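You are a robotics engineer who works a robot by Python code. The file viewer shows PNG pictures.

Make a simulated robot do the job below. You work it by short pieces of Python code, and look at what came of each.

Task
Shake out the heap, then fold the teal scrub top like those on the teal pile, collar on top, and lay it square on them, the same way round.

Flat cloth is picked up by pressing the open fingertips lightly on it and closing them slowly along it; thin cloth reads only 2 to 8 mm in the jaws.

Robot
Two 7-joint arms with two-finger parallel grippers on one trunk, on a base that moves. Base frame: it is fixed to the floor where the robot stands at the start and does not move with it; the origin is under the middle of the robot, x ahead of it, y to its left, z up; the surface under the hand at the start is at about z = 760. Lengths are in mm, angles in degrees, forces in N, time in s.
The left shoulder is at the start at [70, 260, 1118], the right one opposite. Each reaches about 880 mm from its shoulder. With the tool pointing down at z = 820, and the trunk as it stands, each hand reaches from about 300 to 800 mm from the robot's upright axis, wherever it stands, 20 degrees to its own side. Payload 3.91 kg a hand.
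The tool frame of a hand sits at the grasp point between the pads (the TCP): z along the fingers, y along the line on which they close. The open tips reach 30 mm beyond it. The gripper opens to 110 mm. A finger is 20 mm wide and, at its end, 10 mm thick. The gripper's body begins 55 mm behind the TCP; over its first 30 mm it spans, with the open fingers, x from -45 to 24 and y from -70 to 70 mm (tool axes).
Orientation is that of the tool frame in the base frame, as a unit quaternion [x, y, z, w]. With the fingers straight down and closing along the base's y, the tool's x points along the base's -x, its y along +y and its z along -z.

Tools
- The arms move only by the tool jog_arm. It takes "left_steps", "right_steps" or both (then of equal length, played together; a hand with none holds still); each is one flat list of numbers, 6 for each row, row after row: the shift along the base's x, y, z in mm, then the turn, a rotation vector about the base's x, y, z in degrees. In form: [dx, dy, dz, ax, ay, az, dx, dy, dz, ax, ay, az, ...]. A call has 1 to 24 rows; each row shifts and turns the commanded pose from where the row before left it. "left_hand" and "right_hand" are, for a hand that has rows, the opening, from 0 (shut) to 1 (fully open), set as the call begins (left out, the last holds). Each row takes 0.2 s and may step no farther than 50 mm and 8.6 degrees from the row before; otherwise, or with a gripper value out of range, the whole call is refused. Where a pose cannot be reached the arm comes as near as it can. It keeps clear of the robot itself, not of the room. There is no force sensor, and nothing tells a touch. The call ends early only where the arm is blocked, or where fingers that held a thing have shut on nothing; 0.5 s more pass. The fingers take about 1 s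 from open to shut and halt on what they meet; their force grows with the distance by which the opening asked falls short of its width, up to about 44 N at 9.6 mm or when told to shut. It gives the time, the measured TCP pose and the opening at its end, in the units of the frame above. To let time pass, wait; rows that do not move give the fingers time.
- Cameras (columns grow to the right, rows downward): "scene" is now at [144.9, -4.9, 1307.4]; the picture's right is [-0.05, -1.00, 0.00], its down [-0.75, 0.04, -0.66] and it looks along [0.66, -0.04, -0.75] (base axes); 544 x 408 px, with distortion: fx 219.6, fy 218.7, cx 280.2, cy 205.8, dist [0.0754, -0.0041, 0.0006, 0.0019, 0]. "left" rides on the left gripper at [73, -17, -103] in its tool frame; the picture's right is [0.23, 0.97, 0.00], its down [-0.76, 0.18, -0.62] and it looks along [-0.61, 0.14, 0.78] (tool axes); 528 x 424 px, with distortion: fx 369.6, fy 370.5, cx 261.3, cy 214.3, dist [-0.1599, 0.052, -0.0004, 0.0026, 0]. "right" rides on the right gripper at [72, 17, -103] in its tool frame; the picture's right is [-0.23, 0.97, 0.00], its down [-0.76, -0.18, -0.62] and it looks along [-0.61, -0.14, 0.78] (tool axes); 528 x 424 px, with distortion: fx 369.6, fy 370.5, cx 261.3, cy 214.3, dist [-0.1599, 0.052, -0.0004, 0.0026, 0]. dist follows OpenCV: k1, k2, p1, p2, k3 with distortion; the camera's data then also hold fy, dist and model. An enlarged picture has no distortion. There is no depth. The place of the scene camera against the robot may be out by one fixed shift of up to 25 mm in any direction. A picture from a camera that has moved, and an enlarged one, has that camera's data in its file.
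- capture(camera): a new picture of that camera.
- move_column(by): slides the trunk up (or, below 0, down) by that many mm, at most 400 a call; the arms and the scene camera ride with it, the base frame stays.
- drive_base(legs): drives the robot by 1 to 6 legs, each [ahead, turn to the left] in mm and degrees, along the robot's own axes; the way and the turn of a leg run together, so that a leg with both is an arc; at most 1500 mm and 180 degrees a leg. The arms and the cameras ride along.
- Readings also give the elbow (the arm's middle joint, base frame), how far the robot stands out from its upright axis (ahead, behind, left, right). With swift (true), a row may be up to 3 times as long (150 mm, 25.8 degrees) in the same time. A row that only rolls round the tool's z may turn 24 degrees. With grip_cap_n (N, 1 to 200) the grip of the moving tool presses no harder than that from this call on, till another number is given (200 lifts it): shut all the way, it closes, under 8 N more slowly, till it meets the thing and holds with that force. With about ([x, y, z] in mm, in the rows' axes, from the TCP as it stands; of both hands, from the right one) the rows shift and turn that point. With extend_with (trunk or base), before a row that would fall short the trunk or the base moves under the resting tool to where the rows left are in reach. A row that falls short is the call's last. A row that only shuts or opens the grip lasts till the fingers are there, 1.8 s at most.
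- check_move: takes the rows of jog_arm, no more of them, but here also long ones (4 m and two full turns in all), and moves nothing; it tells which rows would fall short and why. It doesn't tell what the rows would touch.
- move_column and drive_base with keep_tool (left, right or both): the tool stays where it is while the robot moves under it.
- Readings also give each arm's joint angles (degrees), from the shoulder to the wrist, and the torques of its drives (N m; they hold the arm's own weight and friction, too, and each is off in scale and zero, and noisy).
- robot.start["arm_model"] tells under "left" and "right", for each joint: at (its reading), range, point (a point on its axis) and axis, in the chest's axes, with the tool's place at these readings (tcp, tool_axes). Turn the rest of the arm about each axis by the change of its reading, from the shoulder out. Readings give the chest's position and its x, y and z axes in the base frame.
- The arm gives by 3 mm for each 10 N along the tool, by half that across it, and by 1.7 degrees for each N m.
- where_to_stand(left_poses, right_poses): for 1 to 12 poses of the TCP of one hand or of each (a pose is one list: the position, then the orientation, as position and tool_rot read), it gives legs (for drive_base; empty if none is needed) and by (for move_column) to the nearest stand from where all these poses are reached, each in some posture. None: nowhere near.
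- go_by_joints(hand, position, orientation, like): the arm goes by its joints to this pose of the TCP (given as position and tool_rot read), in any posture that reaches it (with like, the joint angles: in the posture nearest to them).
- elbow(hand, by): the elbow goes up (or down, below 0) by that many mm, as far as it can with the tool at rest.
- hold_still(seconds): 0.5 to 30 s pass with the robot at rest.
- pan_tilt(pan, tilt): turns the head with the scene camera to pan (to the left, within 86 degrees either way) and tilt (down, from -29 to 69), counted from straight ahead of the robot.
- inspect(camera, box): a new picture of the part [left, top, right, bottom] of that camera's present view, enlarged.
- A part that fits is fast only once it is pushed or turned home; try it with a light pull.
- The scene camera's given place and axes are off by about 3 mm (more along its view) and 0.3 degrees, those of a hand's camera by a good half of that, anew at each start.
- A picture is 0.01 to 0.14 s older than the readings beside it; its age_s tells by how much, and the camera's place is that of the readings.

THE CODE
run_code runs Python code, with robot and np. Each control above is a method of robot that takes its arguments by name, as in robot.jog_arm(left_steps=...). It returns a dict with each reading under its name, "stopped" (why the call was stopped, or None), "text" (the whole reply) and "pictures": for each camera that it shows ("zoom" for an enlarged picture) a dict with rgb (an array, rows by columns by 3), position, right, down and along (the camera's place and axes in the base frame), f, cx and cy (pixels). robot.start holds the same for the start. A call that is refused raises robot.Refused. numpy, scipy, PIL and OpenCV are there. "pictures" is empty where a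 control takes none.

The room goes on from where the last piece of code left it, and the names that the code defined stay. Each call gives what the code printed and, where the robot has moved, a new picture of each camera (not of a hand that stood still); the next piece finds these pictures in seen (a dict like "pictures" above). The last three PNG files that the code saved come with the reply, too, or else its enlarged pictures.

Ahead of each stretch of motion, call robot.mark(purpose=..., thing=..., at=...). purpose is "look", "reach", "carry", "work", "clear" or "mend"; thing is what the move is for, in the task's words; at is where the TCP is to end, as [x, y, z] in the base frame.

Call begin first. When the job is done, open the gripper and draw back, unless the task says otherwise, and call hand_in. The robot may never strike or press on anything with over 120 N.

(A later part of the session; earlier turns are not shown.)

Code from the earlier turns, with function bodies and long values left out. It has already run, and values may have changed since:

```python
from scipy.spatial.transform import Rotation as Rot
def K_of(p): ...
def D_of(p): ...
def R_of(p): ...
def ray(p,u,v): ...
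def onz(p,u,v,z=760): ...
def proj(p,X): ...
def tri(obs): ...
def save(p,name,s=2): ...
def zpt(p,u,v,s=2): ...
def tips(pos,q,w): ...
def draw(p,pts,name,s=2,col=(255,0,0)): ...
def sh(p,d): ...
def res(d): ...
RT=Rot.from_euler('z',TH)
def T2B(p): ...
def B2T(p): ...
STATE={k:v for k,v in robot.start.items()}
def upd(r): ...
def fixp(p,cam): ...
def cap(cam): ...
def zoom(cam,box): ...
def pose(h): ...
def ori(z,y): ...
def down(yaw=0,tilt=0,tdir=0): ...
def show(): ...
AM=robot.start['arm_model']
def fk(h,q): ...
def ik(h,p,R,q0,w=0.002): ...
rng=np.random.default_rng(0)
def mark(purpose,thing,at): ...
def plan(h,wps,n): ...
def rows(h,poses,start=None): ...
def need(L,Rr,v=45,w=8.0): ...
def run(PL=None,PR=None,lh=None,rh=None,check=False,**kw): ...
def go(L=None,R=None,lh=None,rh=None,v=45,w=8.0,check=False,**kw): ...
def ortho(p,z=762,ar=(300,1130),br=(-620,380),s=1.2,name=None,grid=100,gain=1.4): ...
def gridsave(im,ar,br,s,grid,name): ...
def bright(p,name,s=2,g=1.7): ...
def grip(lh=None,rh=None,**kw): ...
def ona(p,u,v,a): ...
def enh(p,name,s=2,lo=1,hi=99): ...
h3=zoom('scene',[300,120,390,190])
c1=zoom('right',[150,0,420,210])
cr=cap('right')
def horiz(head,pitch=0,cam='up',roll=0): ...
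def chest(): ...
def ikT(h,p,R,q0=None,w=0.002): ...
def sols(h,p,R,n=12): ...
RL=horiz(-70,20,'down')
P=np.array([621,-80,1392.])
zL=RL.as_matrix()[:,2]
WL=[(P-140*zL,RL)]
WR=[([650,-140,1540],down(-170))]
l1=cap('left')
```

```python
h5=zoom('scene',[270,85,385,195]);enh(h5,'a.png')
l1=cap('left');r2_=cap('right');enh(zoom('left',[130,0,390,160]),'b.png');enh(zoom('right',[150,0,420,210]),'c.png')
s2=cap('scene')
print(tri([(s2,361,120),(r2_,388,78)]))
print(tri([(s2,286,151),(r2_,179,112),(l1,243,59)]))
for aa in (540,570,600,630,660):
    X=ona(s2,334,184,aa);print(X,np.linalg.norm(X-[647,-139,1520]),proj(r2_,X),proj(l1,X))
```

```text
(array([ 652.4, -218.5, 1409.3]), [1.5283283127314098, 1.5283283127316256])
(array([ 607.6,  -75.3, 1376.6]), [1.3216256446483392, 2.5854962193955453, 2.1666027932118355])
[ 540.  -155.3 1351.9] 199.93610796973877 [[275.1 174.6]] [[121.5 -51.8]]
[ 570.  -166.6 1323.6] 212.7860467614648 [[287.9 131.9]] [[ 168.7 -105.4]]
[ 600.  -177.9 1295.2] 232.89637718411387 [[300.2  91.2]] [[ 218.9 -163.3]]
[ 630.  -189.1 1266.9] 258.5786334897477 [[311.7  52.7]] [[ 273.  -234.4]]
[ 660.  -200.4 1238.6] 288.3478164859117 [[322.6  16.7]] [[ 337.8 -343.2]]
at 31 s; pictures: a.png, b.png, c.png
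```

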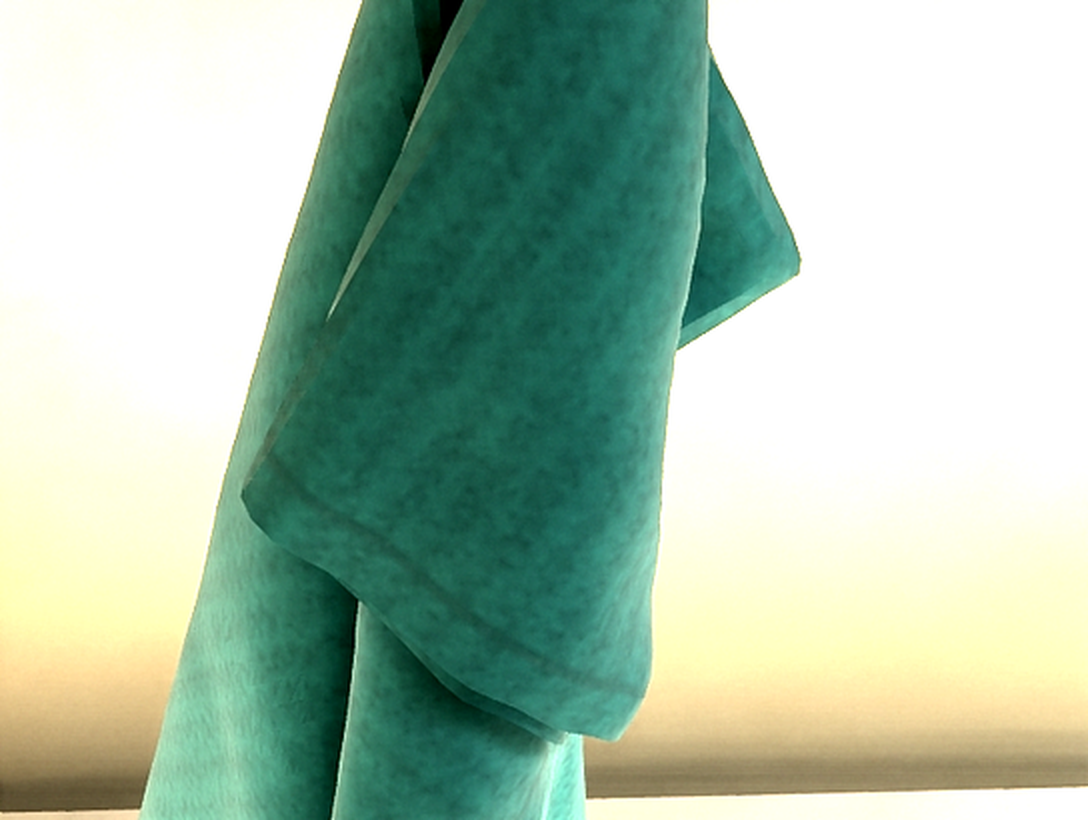

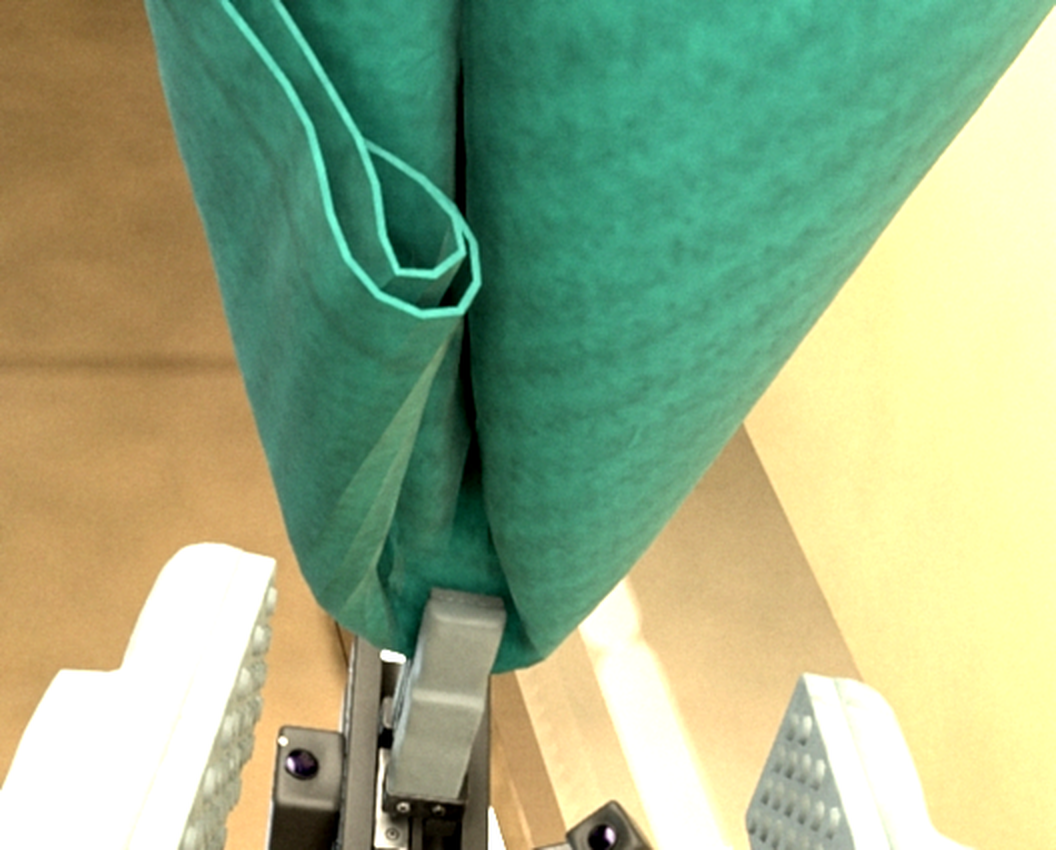

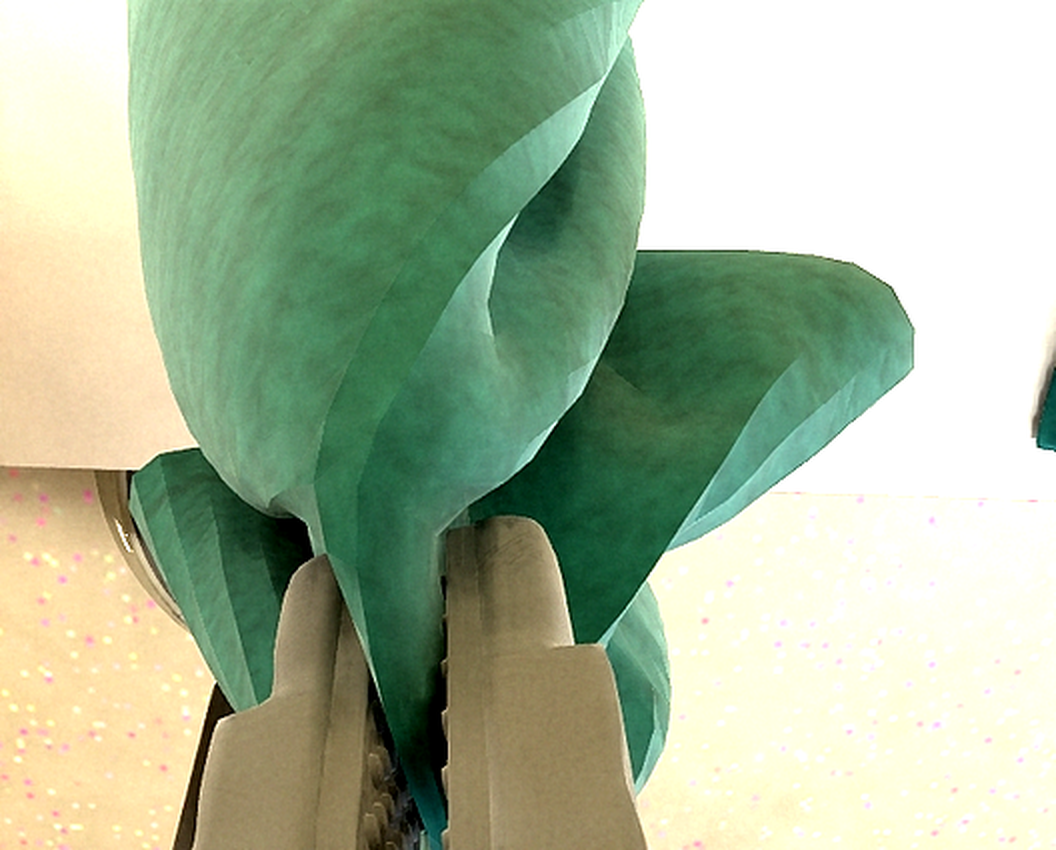

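```python
RL=horiz(-68,25,'down');P=np.array([600,-75,1335.]);zL=RL.as_matrix()[:,2]
mark('reach','hem corner of the teal scrub top',P)
WL=[(P-135*zL,RL)];WR=[([640,-170,1535],down(-235))]
go(L=WL,R=WR,check=True)
go(L=WL,R=WR,w=7);upd(robot.hold_still(seconds=1.5));show()
l1=cap('left');s2=cap('scene');enh(zoom('scene',[250,70,400,220]),'a.png')
enh(zoom('left',[100,0,430,200]),'b.png')
```

```text
9 rows; every row is in reach
left [ 554.1   38.6 1278.1] z [0.33, -0.84, 0.42] y [0.93, 0.37, 0.0] w 54.8 q [62.5, 46.3, -110.6, 122.3, 47.7, 13.8, 54.8] elb [ 414.  469. 1278.]
right [ 640.4 -170.1 1535. ] z [0.01, 0.0, -1.0] y [-0.82, -0.58, -0.01] w 5.5 q [150.4, -4.3, -143.4, 67.8, -71.7, 75.2, 18.7] elb [ 385.6 -259.2 1732. ]
t 35.1 base [108.2 -48.5] 0.8999999999999986 chest [ 105.7  -48.8 1417.7] trunk [-928.0, 12.0] head [-3.0, 48.6] stopped None
at 36 s; pictures: scene, right, left, a.png, b.png
```

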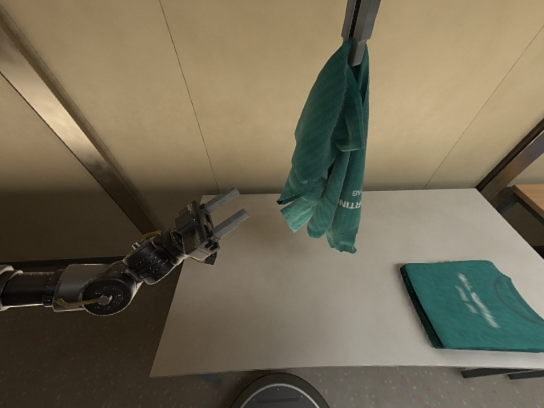

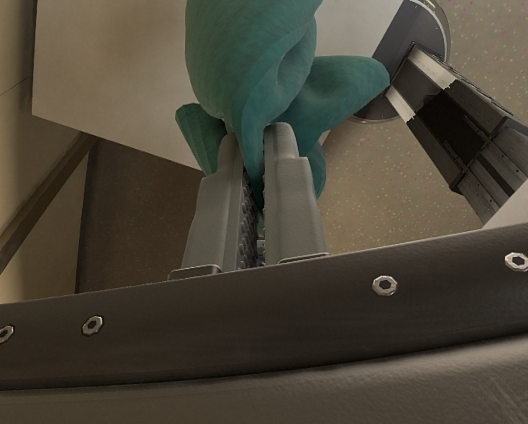

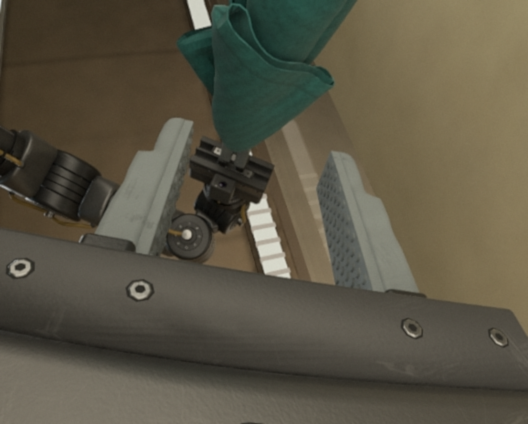

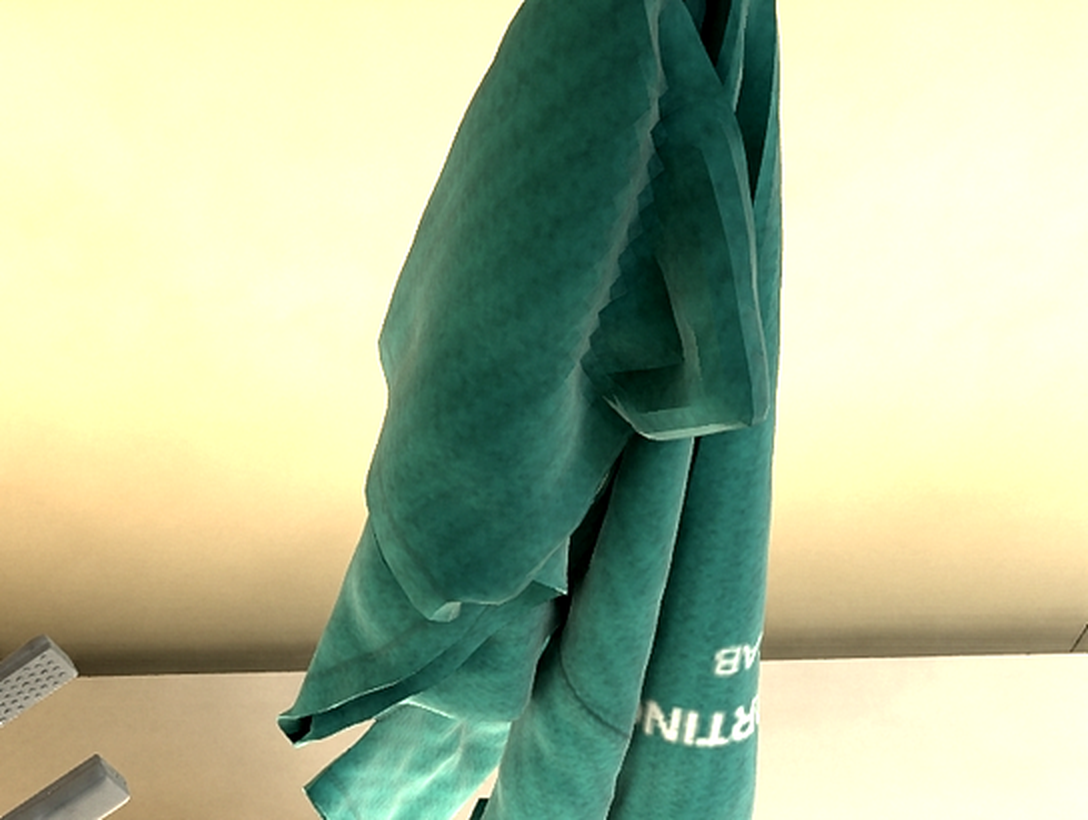

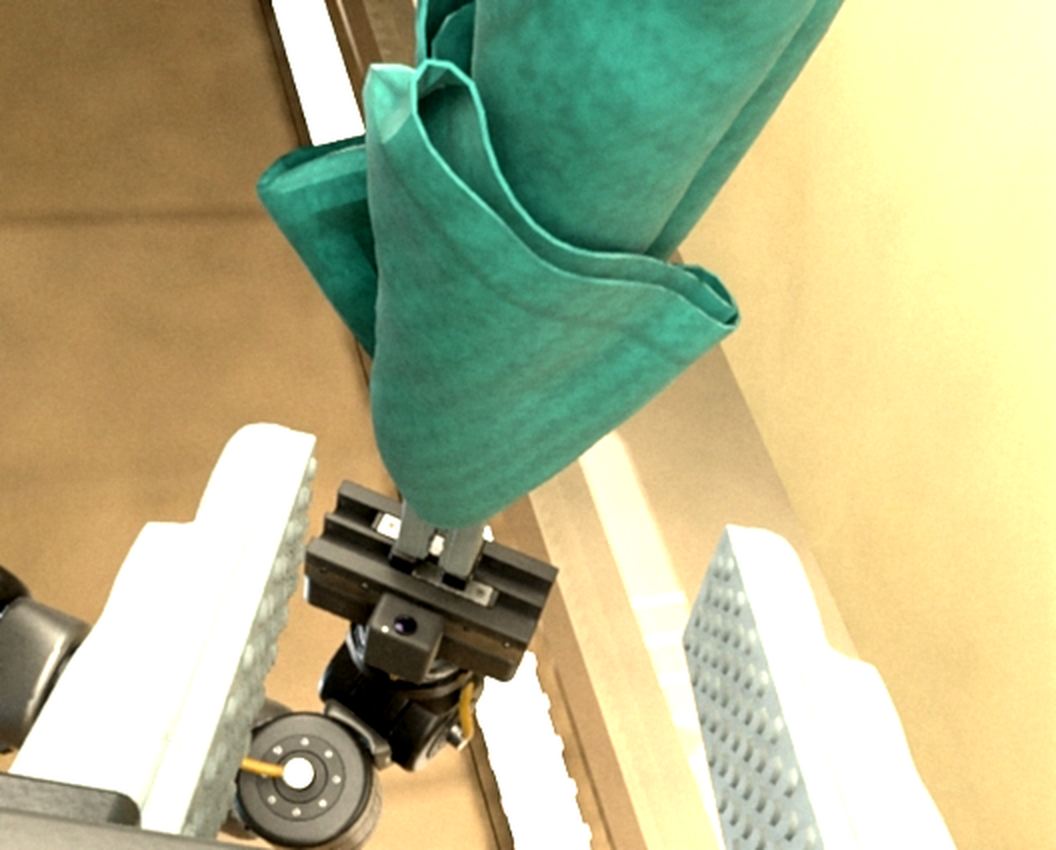

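```python
h6=zoom('scene',[270,150,360,220]);enh(h6,'a.png')
l2=zoom('left',[180,0,290,85]);enh(l2,'b.png')
l1=cap('left');s2=cap('scene')
print(tri([(s2,310,182),(l1,237,19)]),tri([(s2,312,181),(l1,215,21)]))
print(tri([(s2,302,133),(l1,329,83)]))
for aa in (560,590,620,650,680,710):
    X=ona(s2,279,202,aa);print(X,np.linalg.norm(X-[640,-170,1515]))
```

```text
(array([ 587. , -119. , 1319.8]), [5.330971538190627, 5.330971538190701]) (array([ 576.4, -123.2, 1327.9]), [1.457908851082447, 1.4579088510821931])
(array([ 674.6, -107.7, 1374.9]), [4.054632010007147, 4.054632010006934])
[ 560.   -58.9 1285.9] 266.85914775407633
[ 590.   -59.9 1253. ] 288.5486040265237
[ 620.   -60.8 1220.1] 315.07708594418807
[ 650.   -61.7 1187.2] 345.33118067198757
[ 680.   -62.7 1154.3] 378.41836590913283
[ 710.   -63.6 1121.4] 413.6593719791317
at 37 s; pictures: a.png, b.png
```

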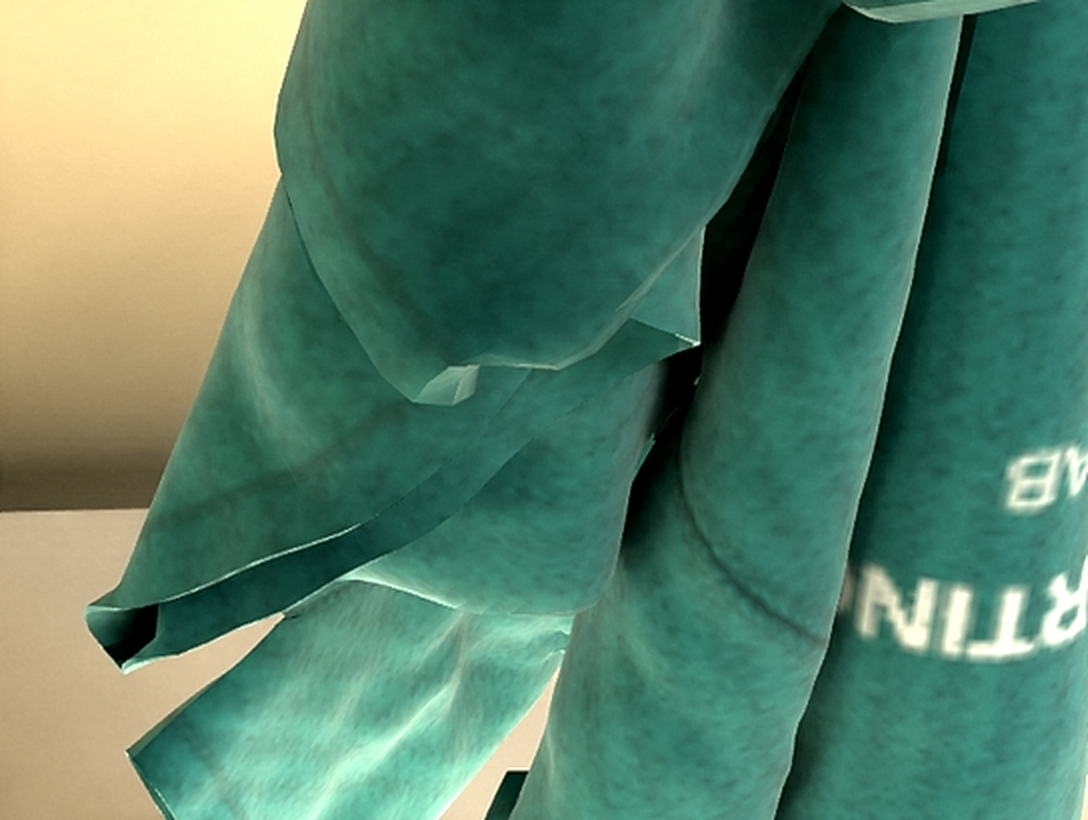

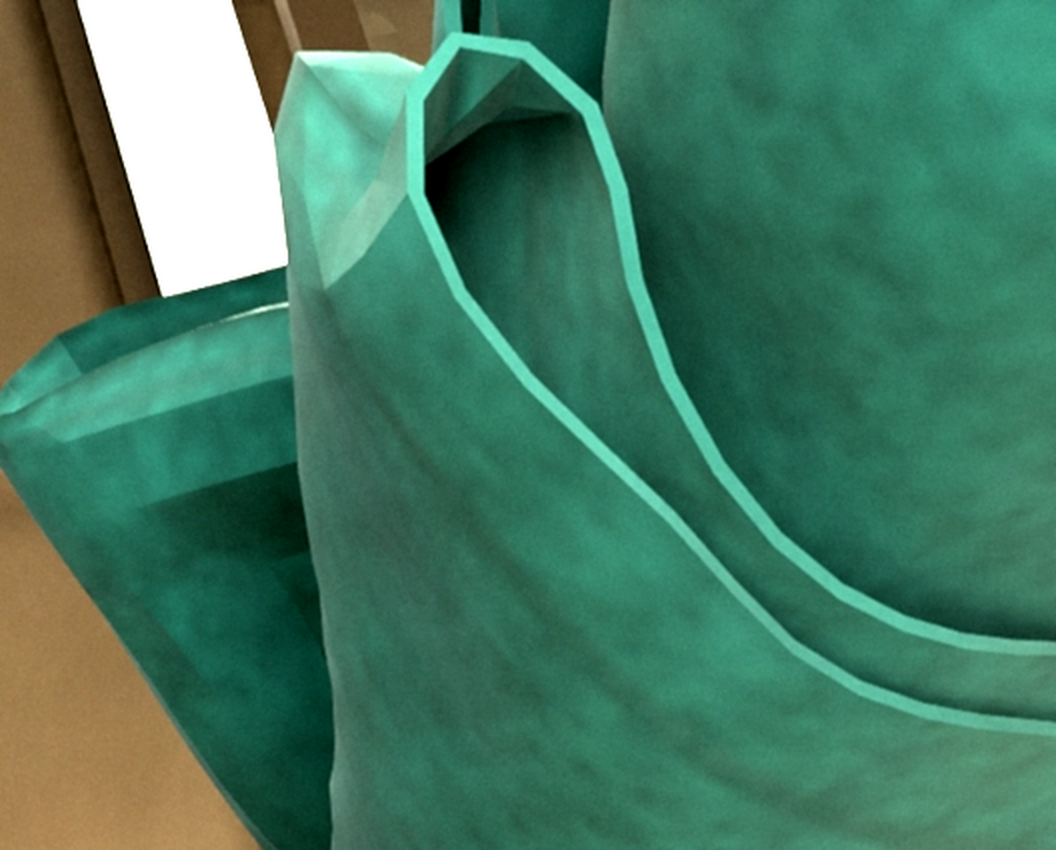

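```python
RL=horiz(-78,25,'down');P=np.array([660,-62,1160.]);zL=RL.as_matrix()[:,2]
mark('reach','hem corner of the teal scrub top',P)
WL=[(P-130*zL,RL)]
go(L=WL,check=True)
go(L=WL);show()
l1=cap('left');s2=cap('scene');h7=zoom('scene',[250,160,350,240]);enh(h7,'a.png')
l2=zoom('left',[100,0,430,200]);enh(l2,'b.png')
```

```text
5 rows; every row is in reach
left [ 635.1   52.5 1104.4] z [0.19, -0.89, 0.42] y [0.98, 0.21, -0.0] w 54.8 q [45.3, 29.7, -98.7, 69.2, 55.2, 50.3, 81.7] elb [ 410.7  376.7 1173. ]
right [ 641.2 -170.6 1534.7] z [0.01, 0.0, -1.0] y [-0.82, -0.58, -0.01] w 5.5 q [150.4, -4.2, -143.4, 67.8, -71.7, 75.1, 18.7] elb [ 385.6 -259.2 1733. ]
t 38.1 base [108.2 -48.5] 0.8999999999999986 chest [ 106.3  -49.2 1417.9] trunk [-928.0, 12.0] head [-3.0, 48.6] stopped None
at 39 s; pictures: scene, left, a.png, b.png
```

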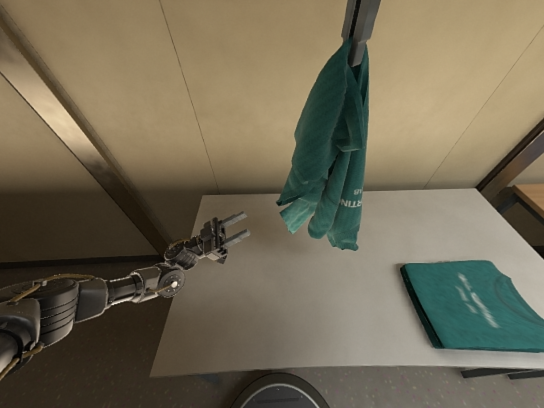

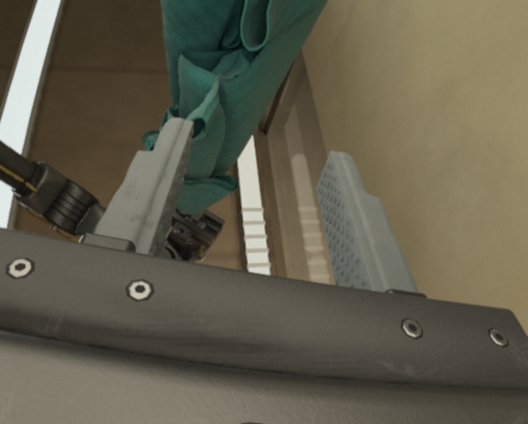

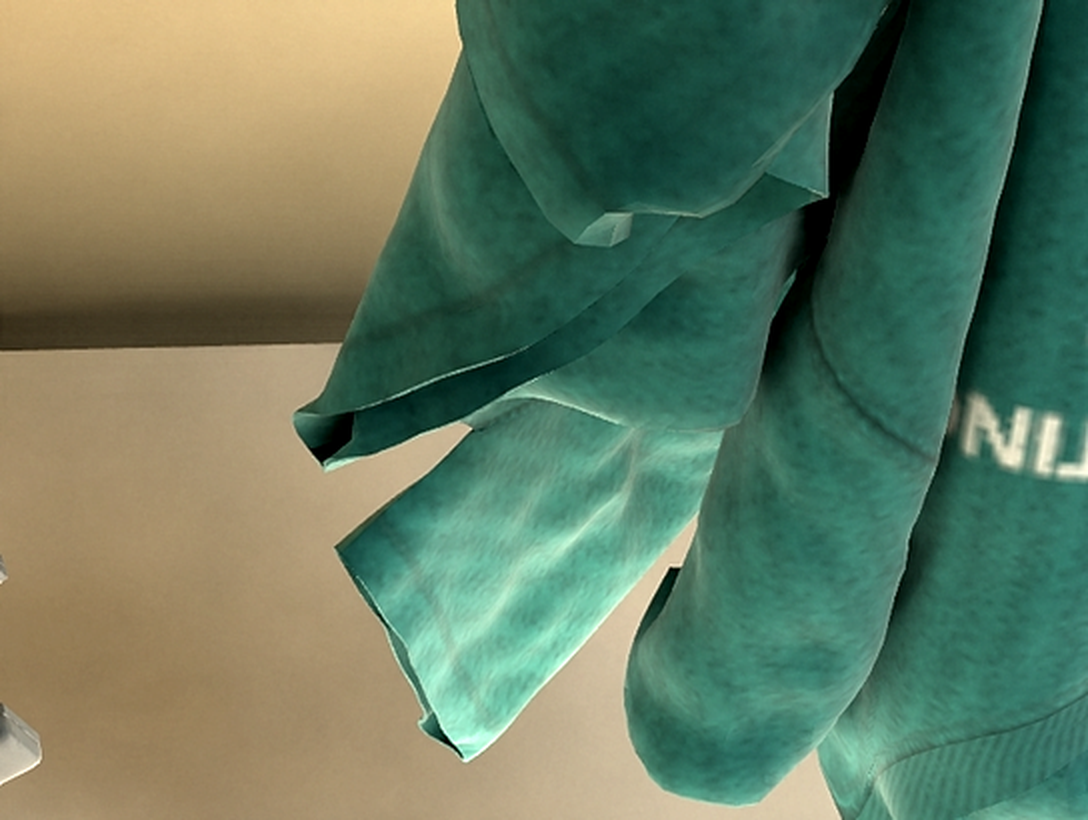

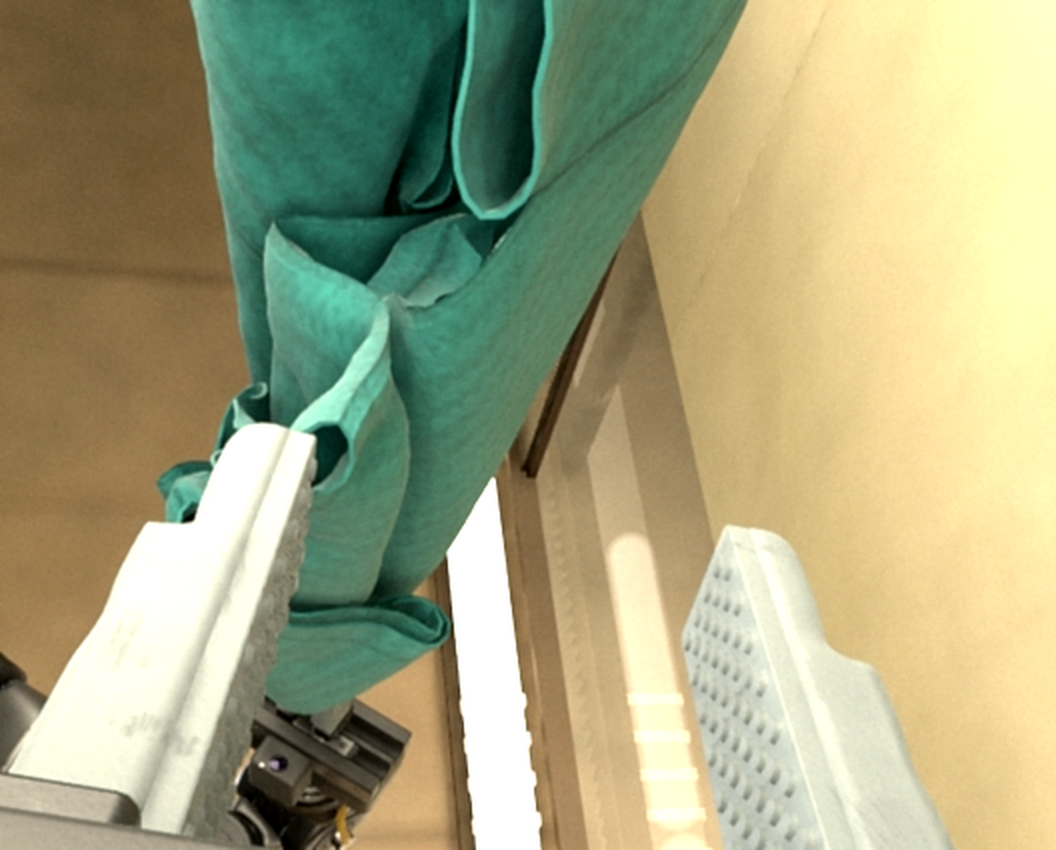

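```python
print(tri([zpt(h7,322,432),zpt(l2,320,458)]))
print(tri([zpt(h7,327,468),zpt(l2,325,424)]))
print(tri([zpt(h7,826,195),zpt(l2,273,222)]))
print(tri([zpt(h7,337,548),zpt(l2,485,218)]))
for uv in [(520,350),(420,160),(530,375)]:
    print(uv,[(aa,ona(*zpt(h7,*uv),aa).round().tolist(),(proj(l2,ona(*zpt(h7,*uv),aa))[0]*2).round().tolist()) for aa in (610,630,650,670,690)])
```

```text
(array([ 622.2,  -60.1, 1214.2]), [2.5993006763243844, 2.5993006763243467])
(array([ 622.4,  -60.7, 1201.4]), [1.9152876197325337, 1.9152876197326132])
(array([ 624. , -182.6, 1266.8]), [18.038529038331443, 18.03852903833137])
(array([ 648.8,  -62.9, 1140. ]), [0.3084966297260788, 0.30849662972618636])
(520, 350) [(610, [610.0, -103.0, 1256.0], [271.0, 436.0]), (630, [630.0, -106.0, 1235.0], [344.0, 384.0]), (650, [650.0, -109.0, 1215.0], [423.0, 327.0]), (670, [670.0, -112.0, 1194.0], [509.0, 265.0]), (690, [690.0, -115.0, 1174.0], [603.0, 198.0])]
(420, 160) [(610, [610.0, -79.0, 1313.0], [270.0, 607.0]), (630, [630.0, -80.0, 1295.0], [335.0, 575.0]), (650, [650.0, -82.0, 1278.0], [403.0, 542.0]), (670, [670.0, -84.0, 1261.0], [475.0, 507.0]), (690, [690.0, -85.0, 1244.0], [551.0, 469.0])]
(530, 375) [(610, [610.0, -106.0, 1248.0], [271.0, 410.0]), (630, [630.0, -109.0, 1227.0], [345.0, 353.0]), (650, [650.0, -112.0, 1206.0], [427.0, 292.0]), (670, [670.0, -115.0, 1185.0], [515.0, 226.0]), (690, [690.0, -118.0, 1164.0], [612.0, 153.0])]
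at 39 s; pictures: none, as the robot has not moved
```

```python
RL=ori([0.36,-0.76,0.54],[0.92,0.33,-0.15]);zL=RL.as_matrix()[:,2];P=np.array([624,-62,1213.])+6*zL
mark('reach','hem corner of the teal scrub top',P)
WL=[(P-70*zL,RL),(P,RL)]
go(L=WL,check=True)
go(L=WL,v=[40,25]);show()
enh(zoom('scene',[240,150,350,240]),'a.png')
```

```text
5 rows; every row is in reach
left [ 626.4  -66.5 1216.9] z [0.36, -0.76, 0.54] y [0.93, 0.33, -0.15] w 54.8 q [51.8, 22.4, -101.8, 92.1, 54.3, 18.9, 69.4] elb [ 450.4  331.7 1190. ]
right [ 640.4 -170.1 1535. ] z [0.01, 0.0, -1.0] y [-0.82, -0.58, -0.01] w 5.5 q [150.3, -4.1, -143.1, 67.9, -71.8, 74.9, 18.8] elb [ 385.6 -259.2 1733. ]
t 40.6 base [108.2 -48.6] 0.8999999999999986 chest [ 105.7  -48.8 1418.5] trunk [-928.0, 12.0] head [-3.0, 48.6] stopped None
at 41 s; pictures: scene, left, a.png
```

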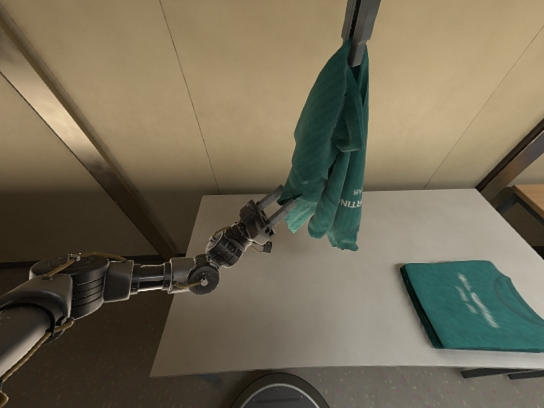

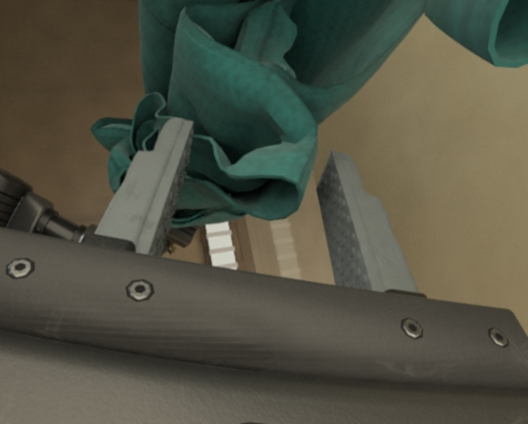

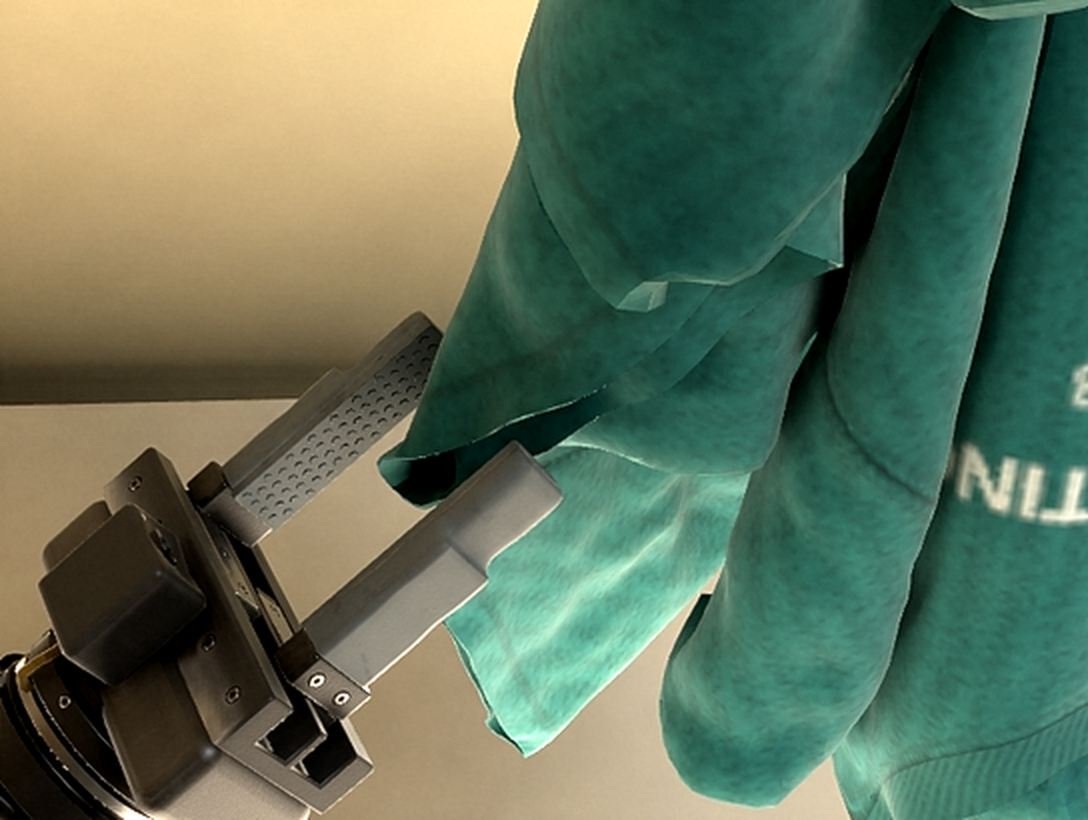

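```python
l3=zoom('left',[120,50,370,250]);enh(l3,'a.png')
p,R=pose('left');T=tips(p,R.as_quat(),4);print(proj(l3,T)*2,proj(l3,p)*2)
```

```text
[[560.5 538.6]
 [467.2 520.3]
 [603.4 369. ]
 [502.7 347.5]
 [597.3 545.9]
 [688.2 563.7]
 [643.2 377.5]
 [741.2 398.5]] [[600.3 634.1]]
at 43 s; pictures: a.png
```

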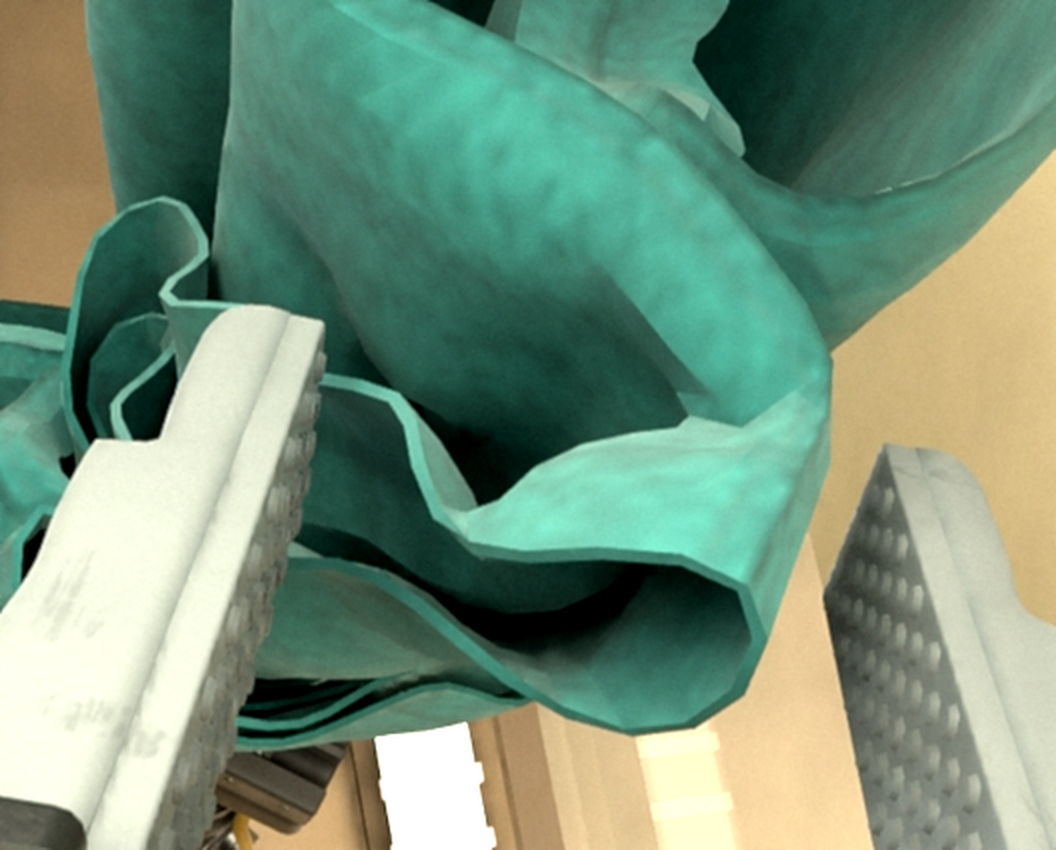

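```python
h8=zoom('scene',[265,160,350,225]);enh(h8,'a.png')
def epi(pa,uv,pb,zs):
    return [(zz,ona(*zpt(pa,*uv),zz).round().tolist(),(proj(pb,ona(*zpt(pa,*uv),zz))[0]*2).round().tolist()) for zz in zs]
for uv in [(295,415),(355,412),(430,385),(520,350),(620,280),(327,468),(400,447),(470,422),(550,372),(680,270),(826,195)]:
    print(uv,[e[1:] for e in epi(h7,uv,l3,(590,605,620,635,650))])
```

```text
(295, 415) [([590.0, -52.0, 1258.0], [156.0, 936.0]), ([605.0, -52.0, 1242.0], [332.0, 886.0]), ([620.0, -52.0, 1226.0], [532.0, 830.0]), ([635.0, -52.0, 1210.0], [763.0, 765.0]), ([650.0, -52.0, 1193.0], [1030.0, 690.0])]
(355, 412) [([590.0, -65.0, 1259.0], [138.0, 809.0]), ([605.0, -65.0, 1242.0], [308.0, 747.0]), ([620.0, -66.0, 1226.0], [501.0, 676.0]), ([635.0, -67.0, 1210.0], [721.0, 595.0]), ([650.0, -68.0, 1194.0], [974.0, 502.0])]
(430, 385) [([590.0, -81.0, 1266.0], [115.0, 679.0]), ([605.0, -82.0, 1251.0], [270.0, 608.0]), ([620.0, -84.0, 1235.0], [444.0, 529.0]), ([635.0, -85.0, 1219.0], [638.0, 440.0]), ([650.0, -87.0, 1203.0], [858.0, 339.0])]
(520, 350) [([590.0, -100.0, 1276.0], [90.0, 550.0]), ([605.0, -102.0, 1261.0], [231.0, 473.0]), ([620.0, -104.0, 1246.0], [385.0, 388.0]), ([635.0, -107.0, 1230.0], [556.0, 294.0]), ([650.0, -109.0, 1215.0], [744.0, 190.0])]
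(620, 280) [([590.0, -119.0, 1296.0], [68.0, 466.0]), ([605.0, -122.0, 1282.0], [190.0, 391.0]), ([620.0, -126.0, 1267.0], [321.0, 311.0]), ([635.0, -129.0, 1253.0], [462.0, 224.0]), ([650.0, -132.0, 1238.0], [614.0, 130.0])]
(327, 468) [([590.0, -59.0, 1240.0], [158.0, 835.0]), ([605.0, -59.0, 1223.0], [356.0, 767.0]), ([620.0, -59.0, 1206.0], [588.0, 687.0]), ([635.0, -60.0, 1189.0], [862.0, 593.0]), ([650.0, -60.0, 1172.0], [1192.0, 479.0])]
(400, 447) [([590.0, -75.0, 1247.0], [131.0, 682.0]), ([605.0, -76.0, 1230.0], [312.0, 601.0]), ([620.0, -77.0, 1213.0], [519.0, 508.0]), ([635.0, -78.0, 1197.0], [760.0, 399.0]), ([650.0, -79.0, 1180.0], [1043.0, 272.0])]
(470, 422) [([590.0, -90.0, 1254.0], [108.0, 561.0]), ([605.0, -92.0, 1238.0], [273.0, 473.0]), ([620.0, -94.0, 1222.0], [459.0, 373.0]), ([635.0, -96.0, 1205.0], [672.0, 259.0]), ([650.0, -97.0, 1189.0], [916.0, 127.0])]
(550, 372) [([590.0, -107.0, 1269.0], [84.0, 472.0]), ([605.0, -109.0, 1254.0], [229.0, 385.0]), ([620.0, -112.0, 1238.0], [388.0, 288.0]), ([635.0, -114.0, 1222.0], [565.0, 181.0]), ([650.0, -117.0, 1207.0], [763.0, 62.0])]
(680, 270) [([590.0, -131.0, 1299.0], [57.0, 391.0]), ([605.0, -135.0, 1284.0], [175.0, 312.0]), ([620.0, -139.0, 1270.0], [301.0, 227.0]), ([635.0, -143.0, 1256.0], [436.0, 136.0]), ([650.0, -146.0, 1241.0], [581.0, 39.0])]
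(826, 195) [([590.0, -159.0, 1318.0], [35.0, 287.0]), ([605.0, -163.0, 1305.0], [138.0, 209.0]), ([620.0, -168.0, 1291.0], [246.0, 127.0]), ([635.0, -173.0, 1278.0], [360.0, 41.0]), ([650.0, -178.0, 1264.0], [481.0, -50.0])]
at 43 s; pictures: a.png
```

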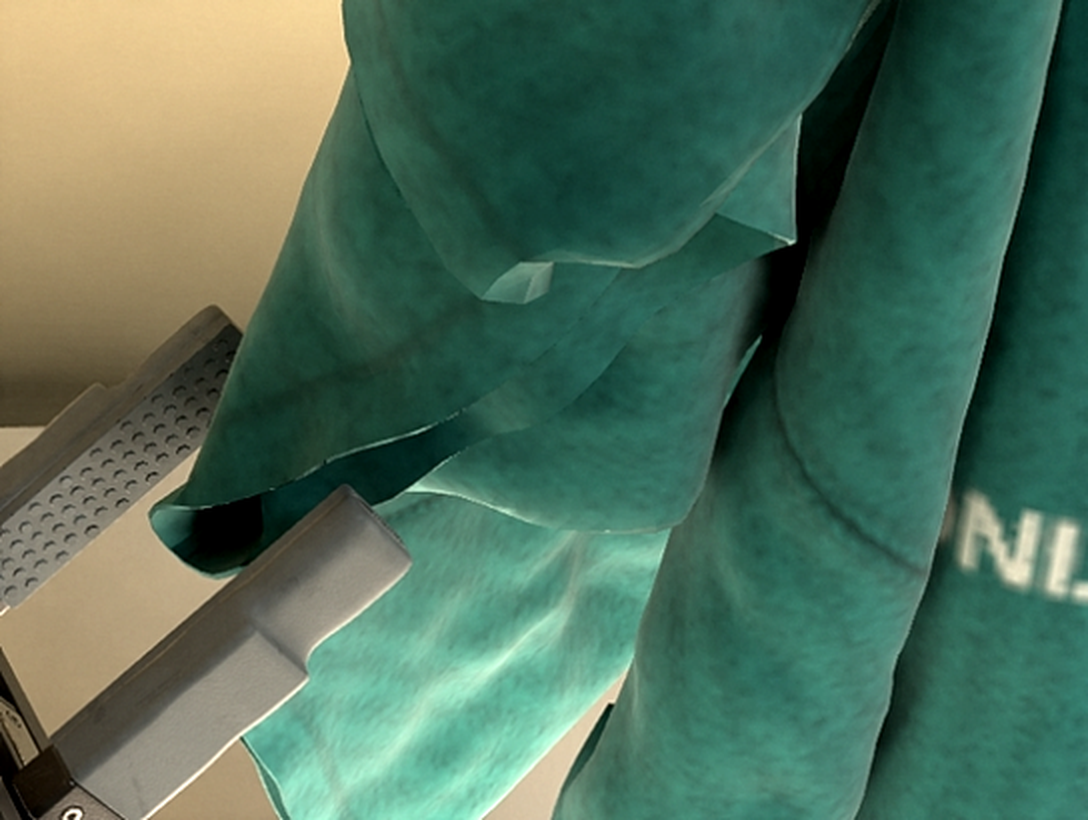

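```python
RL=ori([0.2,-0.85,0.49],[0.66,0.48,0.58])
WL=[([629,-66,1215],RL)]
go(L=WL,check=True)
go(L=WL);grip(lh=0);show()
enh(zoom('scene',[240,150,350,240]),'a.png');enh(zoom('left',[120,50,370,250]),'b.png')
```

```text
6 rows; every row is in reach
left [ 630.   -65.4 1214.9] z [0.2, -0.85, 0.49] y [0.65, 0.49, 0.58] w 2.5 q [60.0, 22.4, -110.7, 86.7, 56.5, 25.4, 32.1] elb [ 477.6  333.4 1228. ]
right [ 640.4 -170.3 1535. ] z [0.01, 0.0, -1.0] y [-0.82, -0.58, -0.01] w 5.5 q [150.4, -4.3, -143.4, 67.8, -71.7, 75.2, 18.6] elb [ 385.6 -259.2 1732. ]
t 45.7 base [108.2 -48.5] 0.8999999999999986 chest [ 105.7  -49.  1417.6] trunk [-928.0, 12.0] head [-3.0, 48.6] stopped None
at 46 s; pictures: scene, left, a.png, b.png
```

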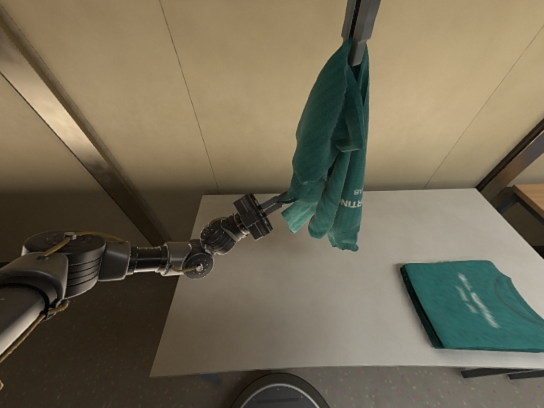

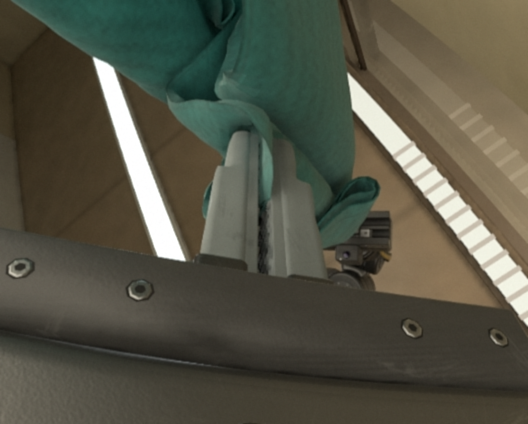

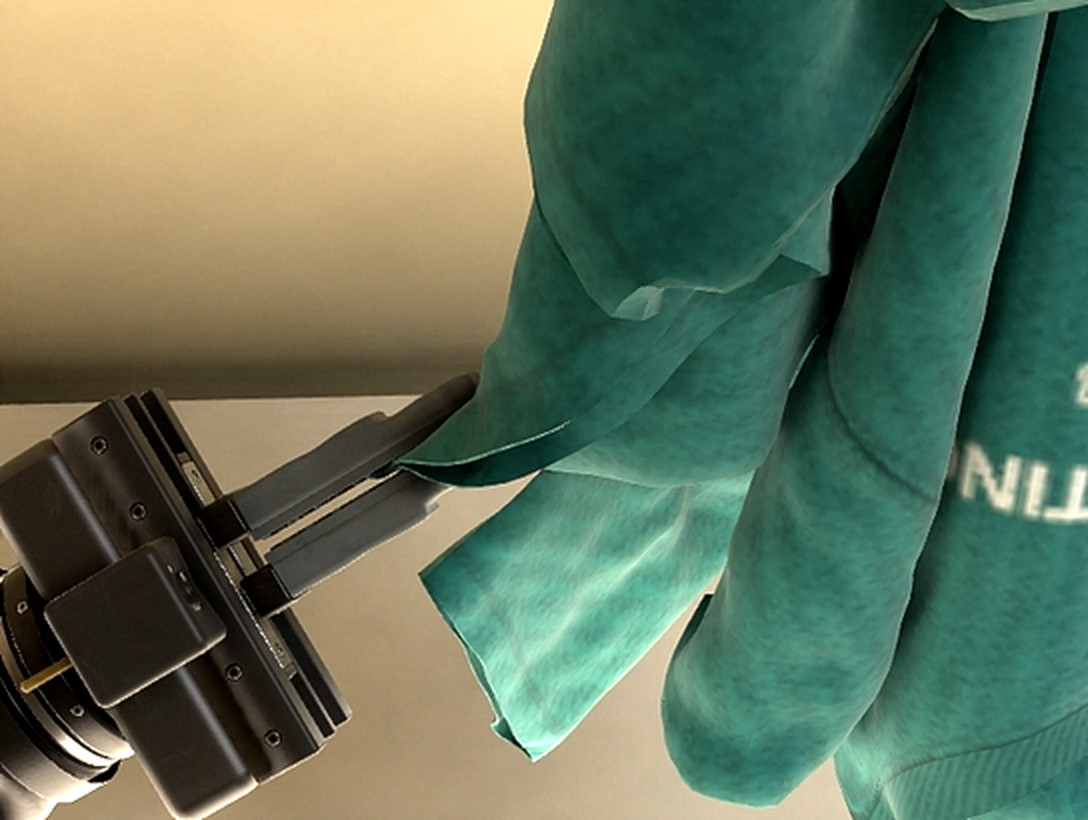

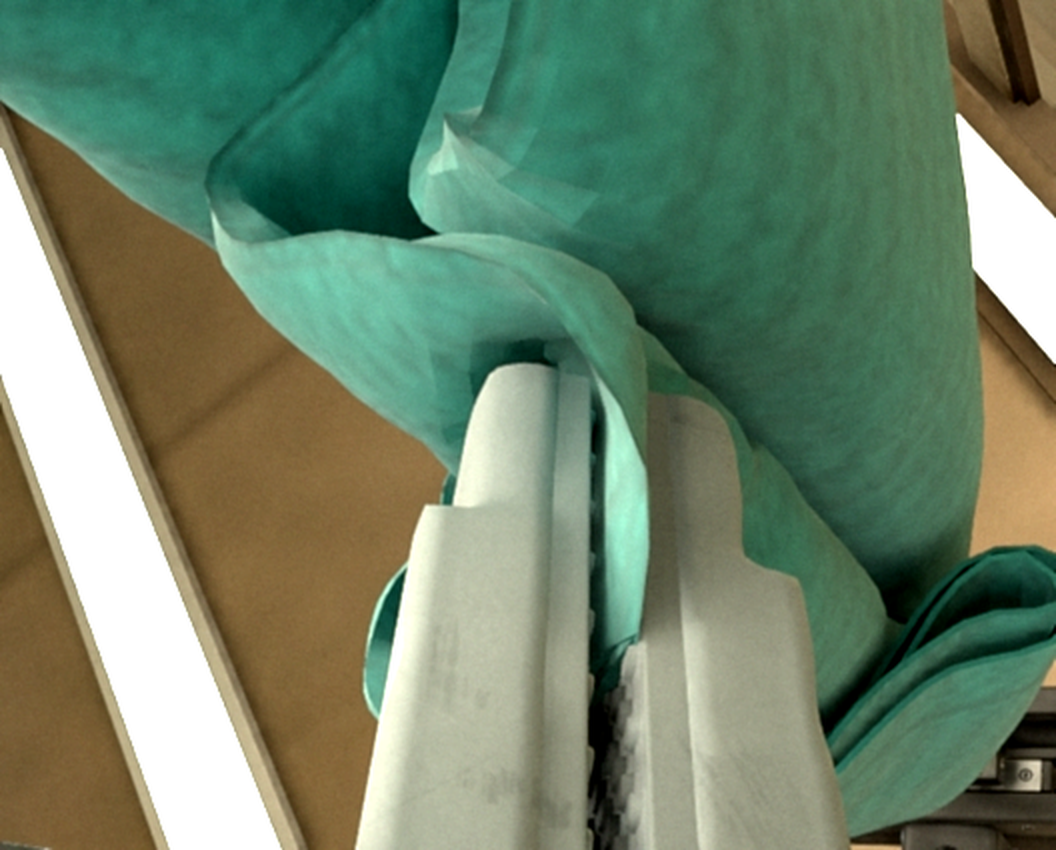

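```python
RL=ori([0,-0.64,-0.77],[1,0,0])
mark('work','shake out the teal scrub top',[620,30,1560])
WL=[([625,30,1380],ori([0.1,-0.98,-0.1],[0.93,0.07,0.3])),([620,30,1560],RL)]
WR=[([635,-195,1480],down(-245)),([620,-215,1370],down(-265))]
go(L=WL,R=WR,check=True)
go(L=WL,R=WR);show()
```

```text
12 rows; every row is in reach
left [ 618.3   26.4 1559.9] z [0.0, -0.63, -0.78] y [1.0, -0.0, 0.0] w 2.5 q [145.1, 24.7, -121.2, 88.3, -24.8, 59.2, 104.1] elb [ 386.4  348.3 1699. ]
right [ 618.7 -216.8 1370.1] z [0.0, 0.0, -1.0] y [-1.0, -0.09, -0.0] w 4.0 q [134.9, 18.5, -120.5, 100.1, -69.0, 39.0, 73.1] elb [ 451.2 -400.2 1666. ]
t 49.3 base [108.2 -48.6] 0.8999999999999986 chest [ 105.1  -51.5 1417.6] trunk [-928.0, 12.0] head [-3.0, 48.6] stopped None
at 49 s; pictures: scene, right, left
```

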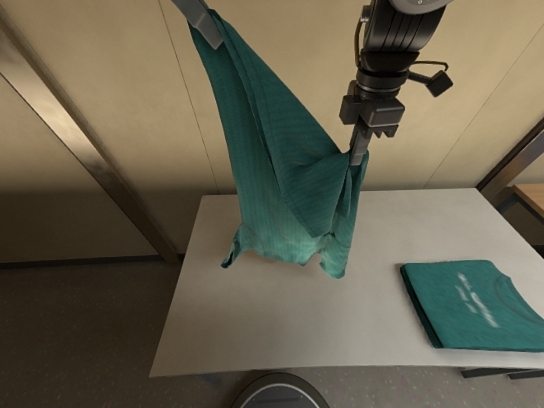

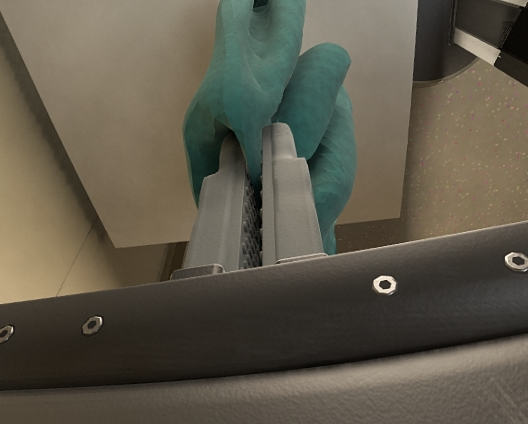

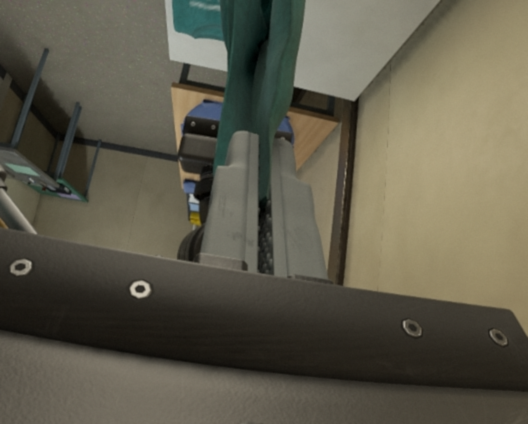

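```python
mark('clear','teal scrub top',[620,-260,1370])
grip(rh=0.5)
upd(robot.hold_still(seconds=2.0));show()
h9=zoom('scene',[150,120,340,290]);enh(h9,'a.png')
```

```text
left [ 618.9   29.6 1559.7] z [0.0, -0.64, -0.77] y [1.0, -0.0, 0.0] w 2.5 q [145.0, 24.8, -121.1, 88.3, -24.6, 59.1, 104.0] elb [ 385.9  349.7 1699. ]
right [ 619.3 -214.3 1369.8] z [0.0, -0.0, -1.0] y [-1.0, -0.09, -0.0] w 54.6 q [134.9, 18.6, -120.5, 100.1, -69.0, 39.0, 73.0] elb [ 451.2 -400.2 1666. ]
t 52.8 base [108.2 -48.5] 0.8999999999999986 chest [ 105.6  -49.  1417.6] trunk [-928.0, 12.0] head [-3.0, 48.6] stopped None
at 53 s; pictures: scene, right, a.png
```

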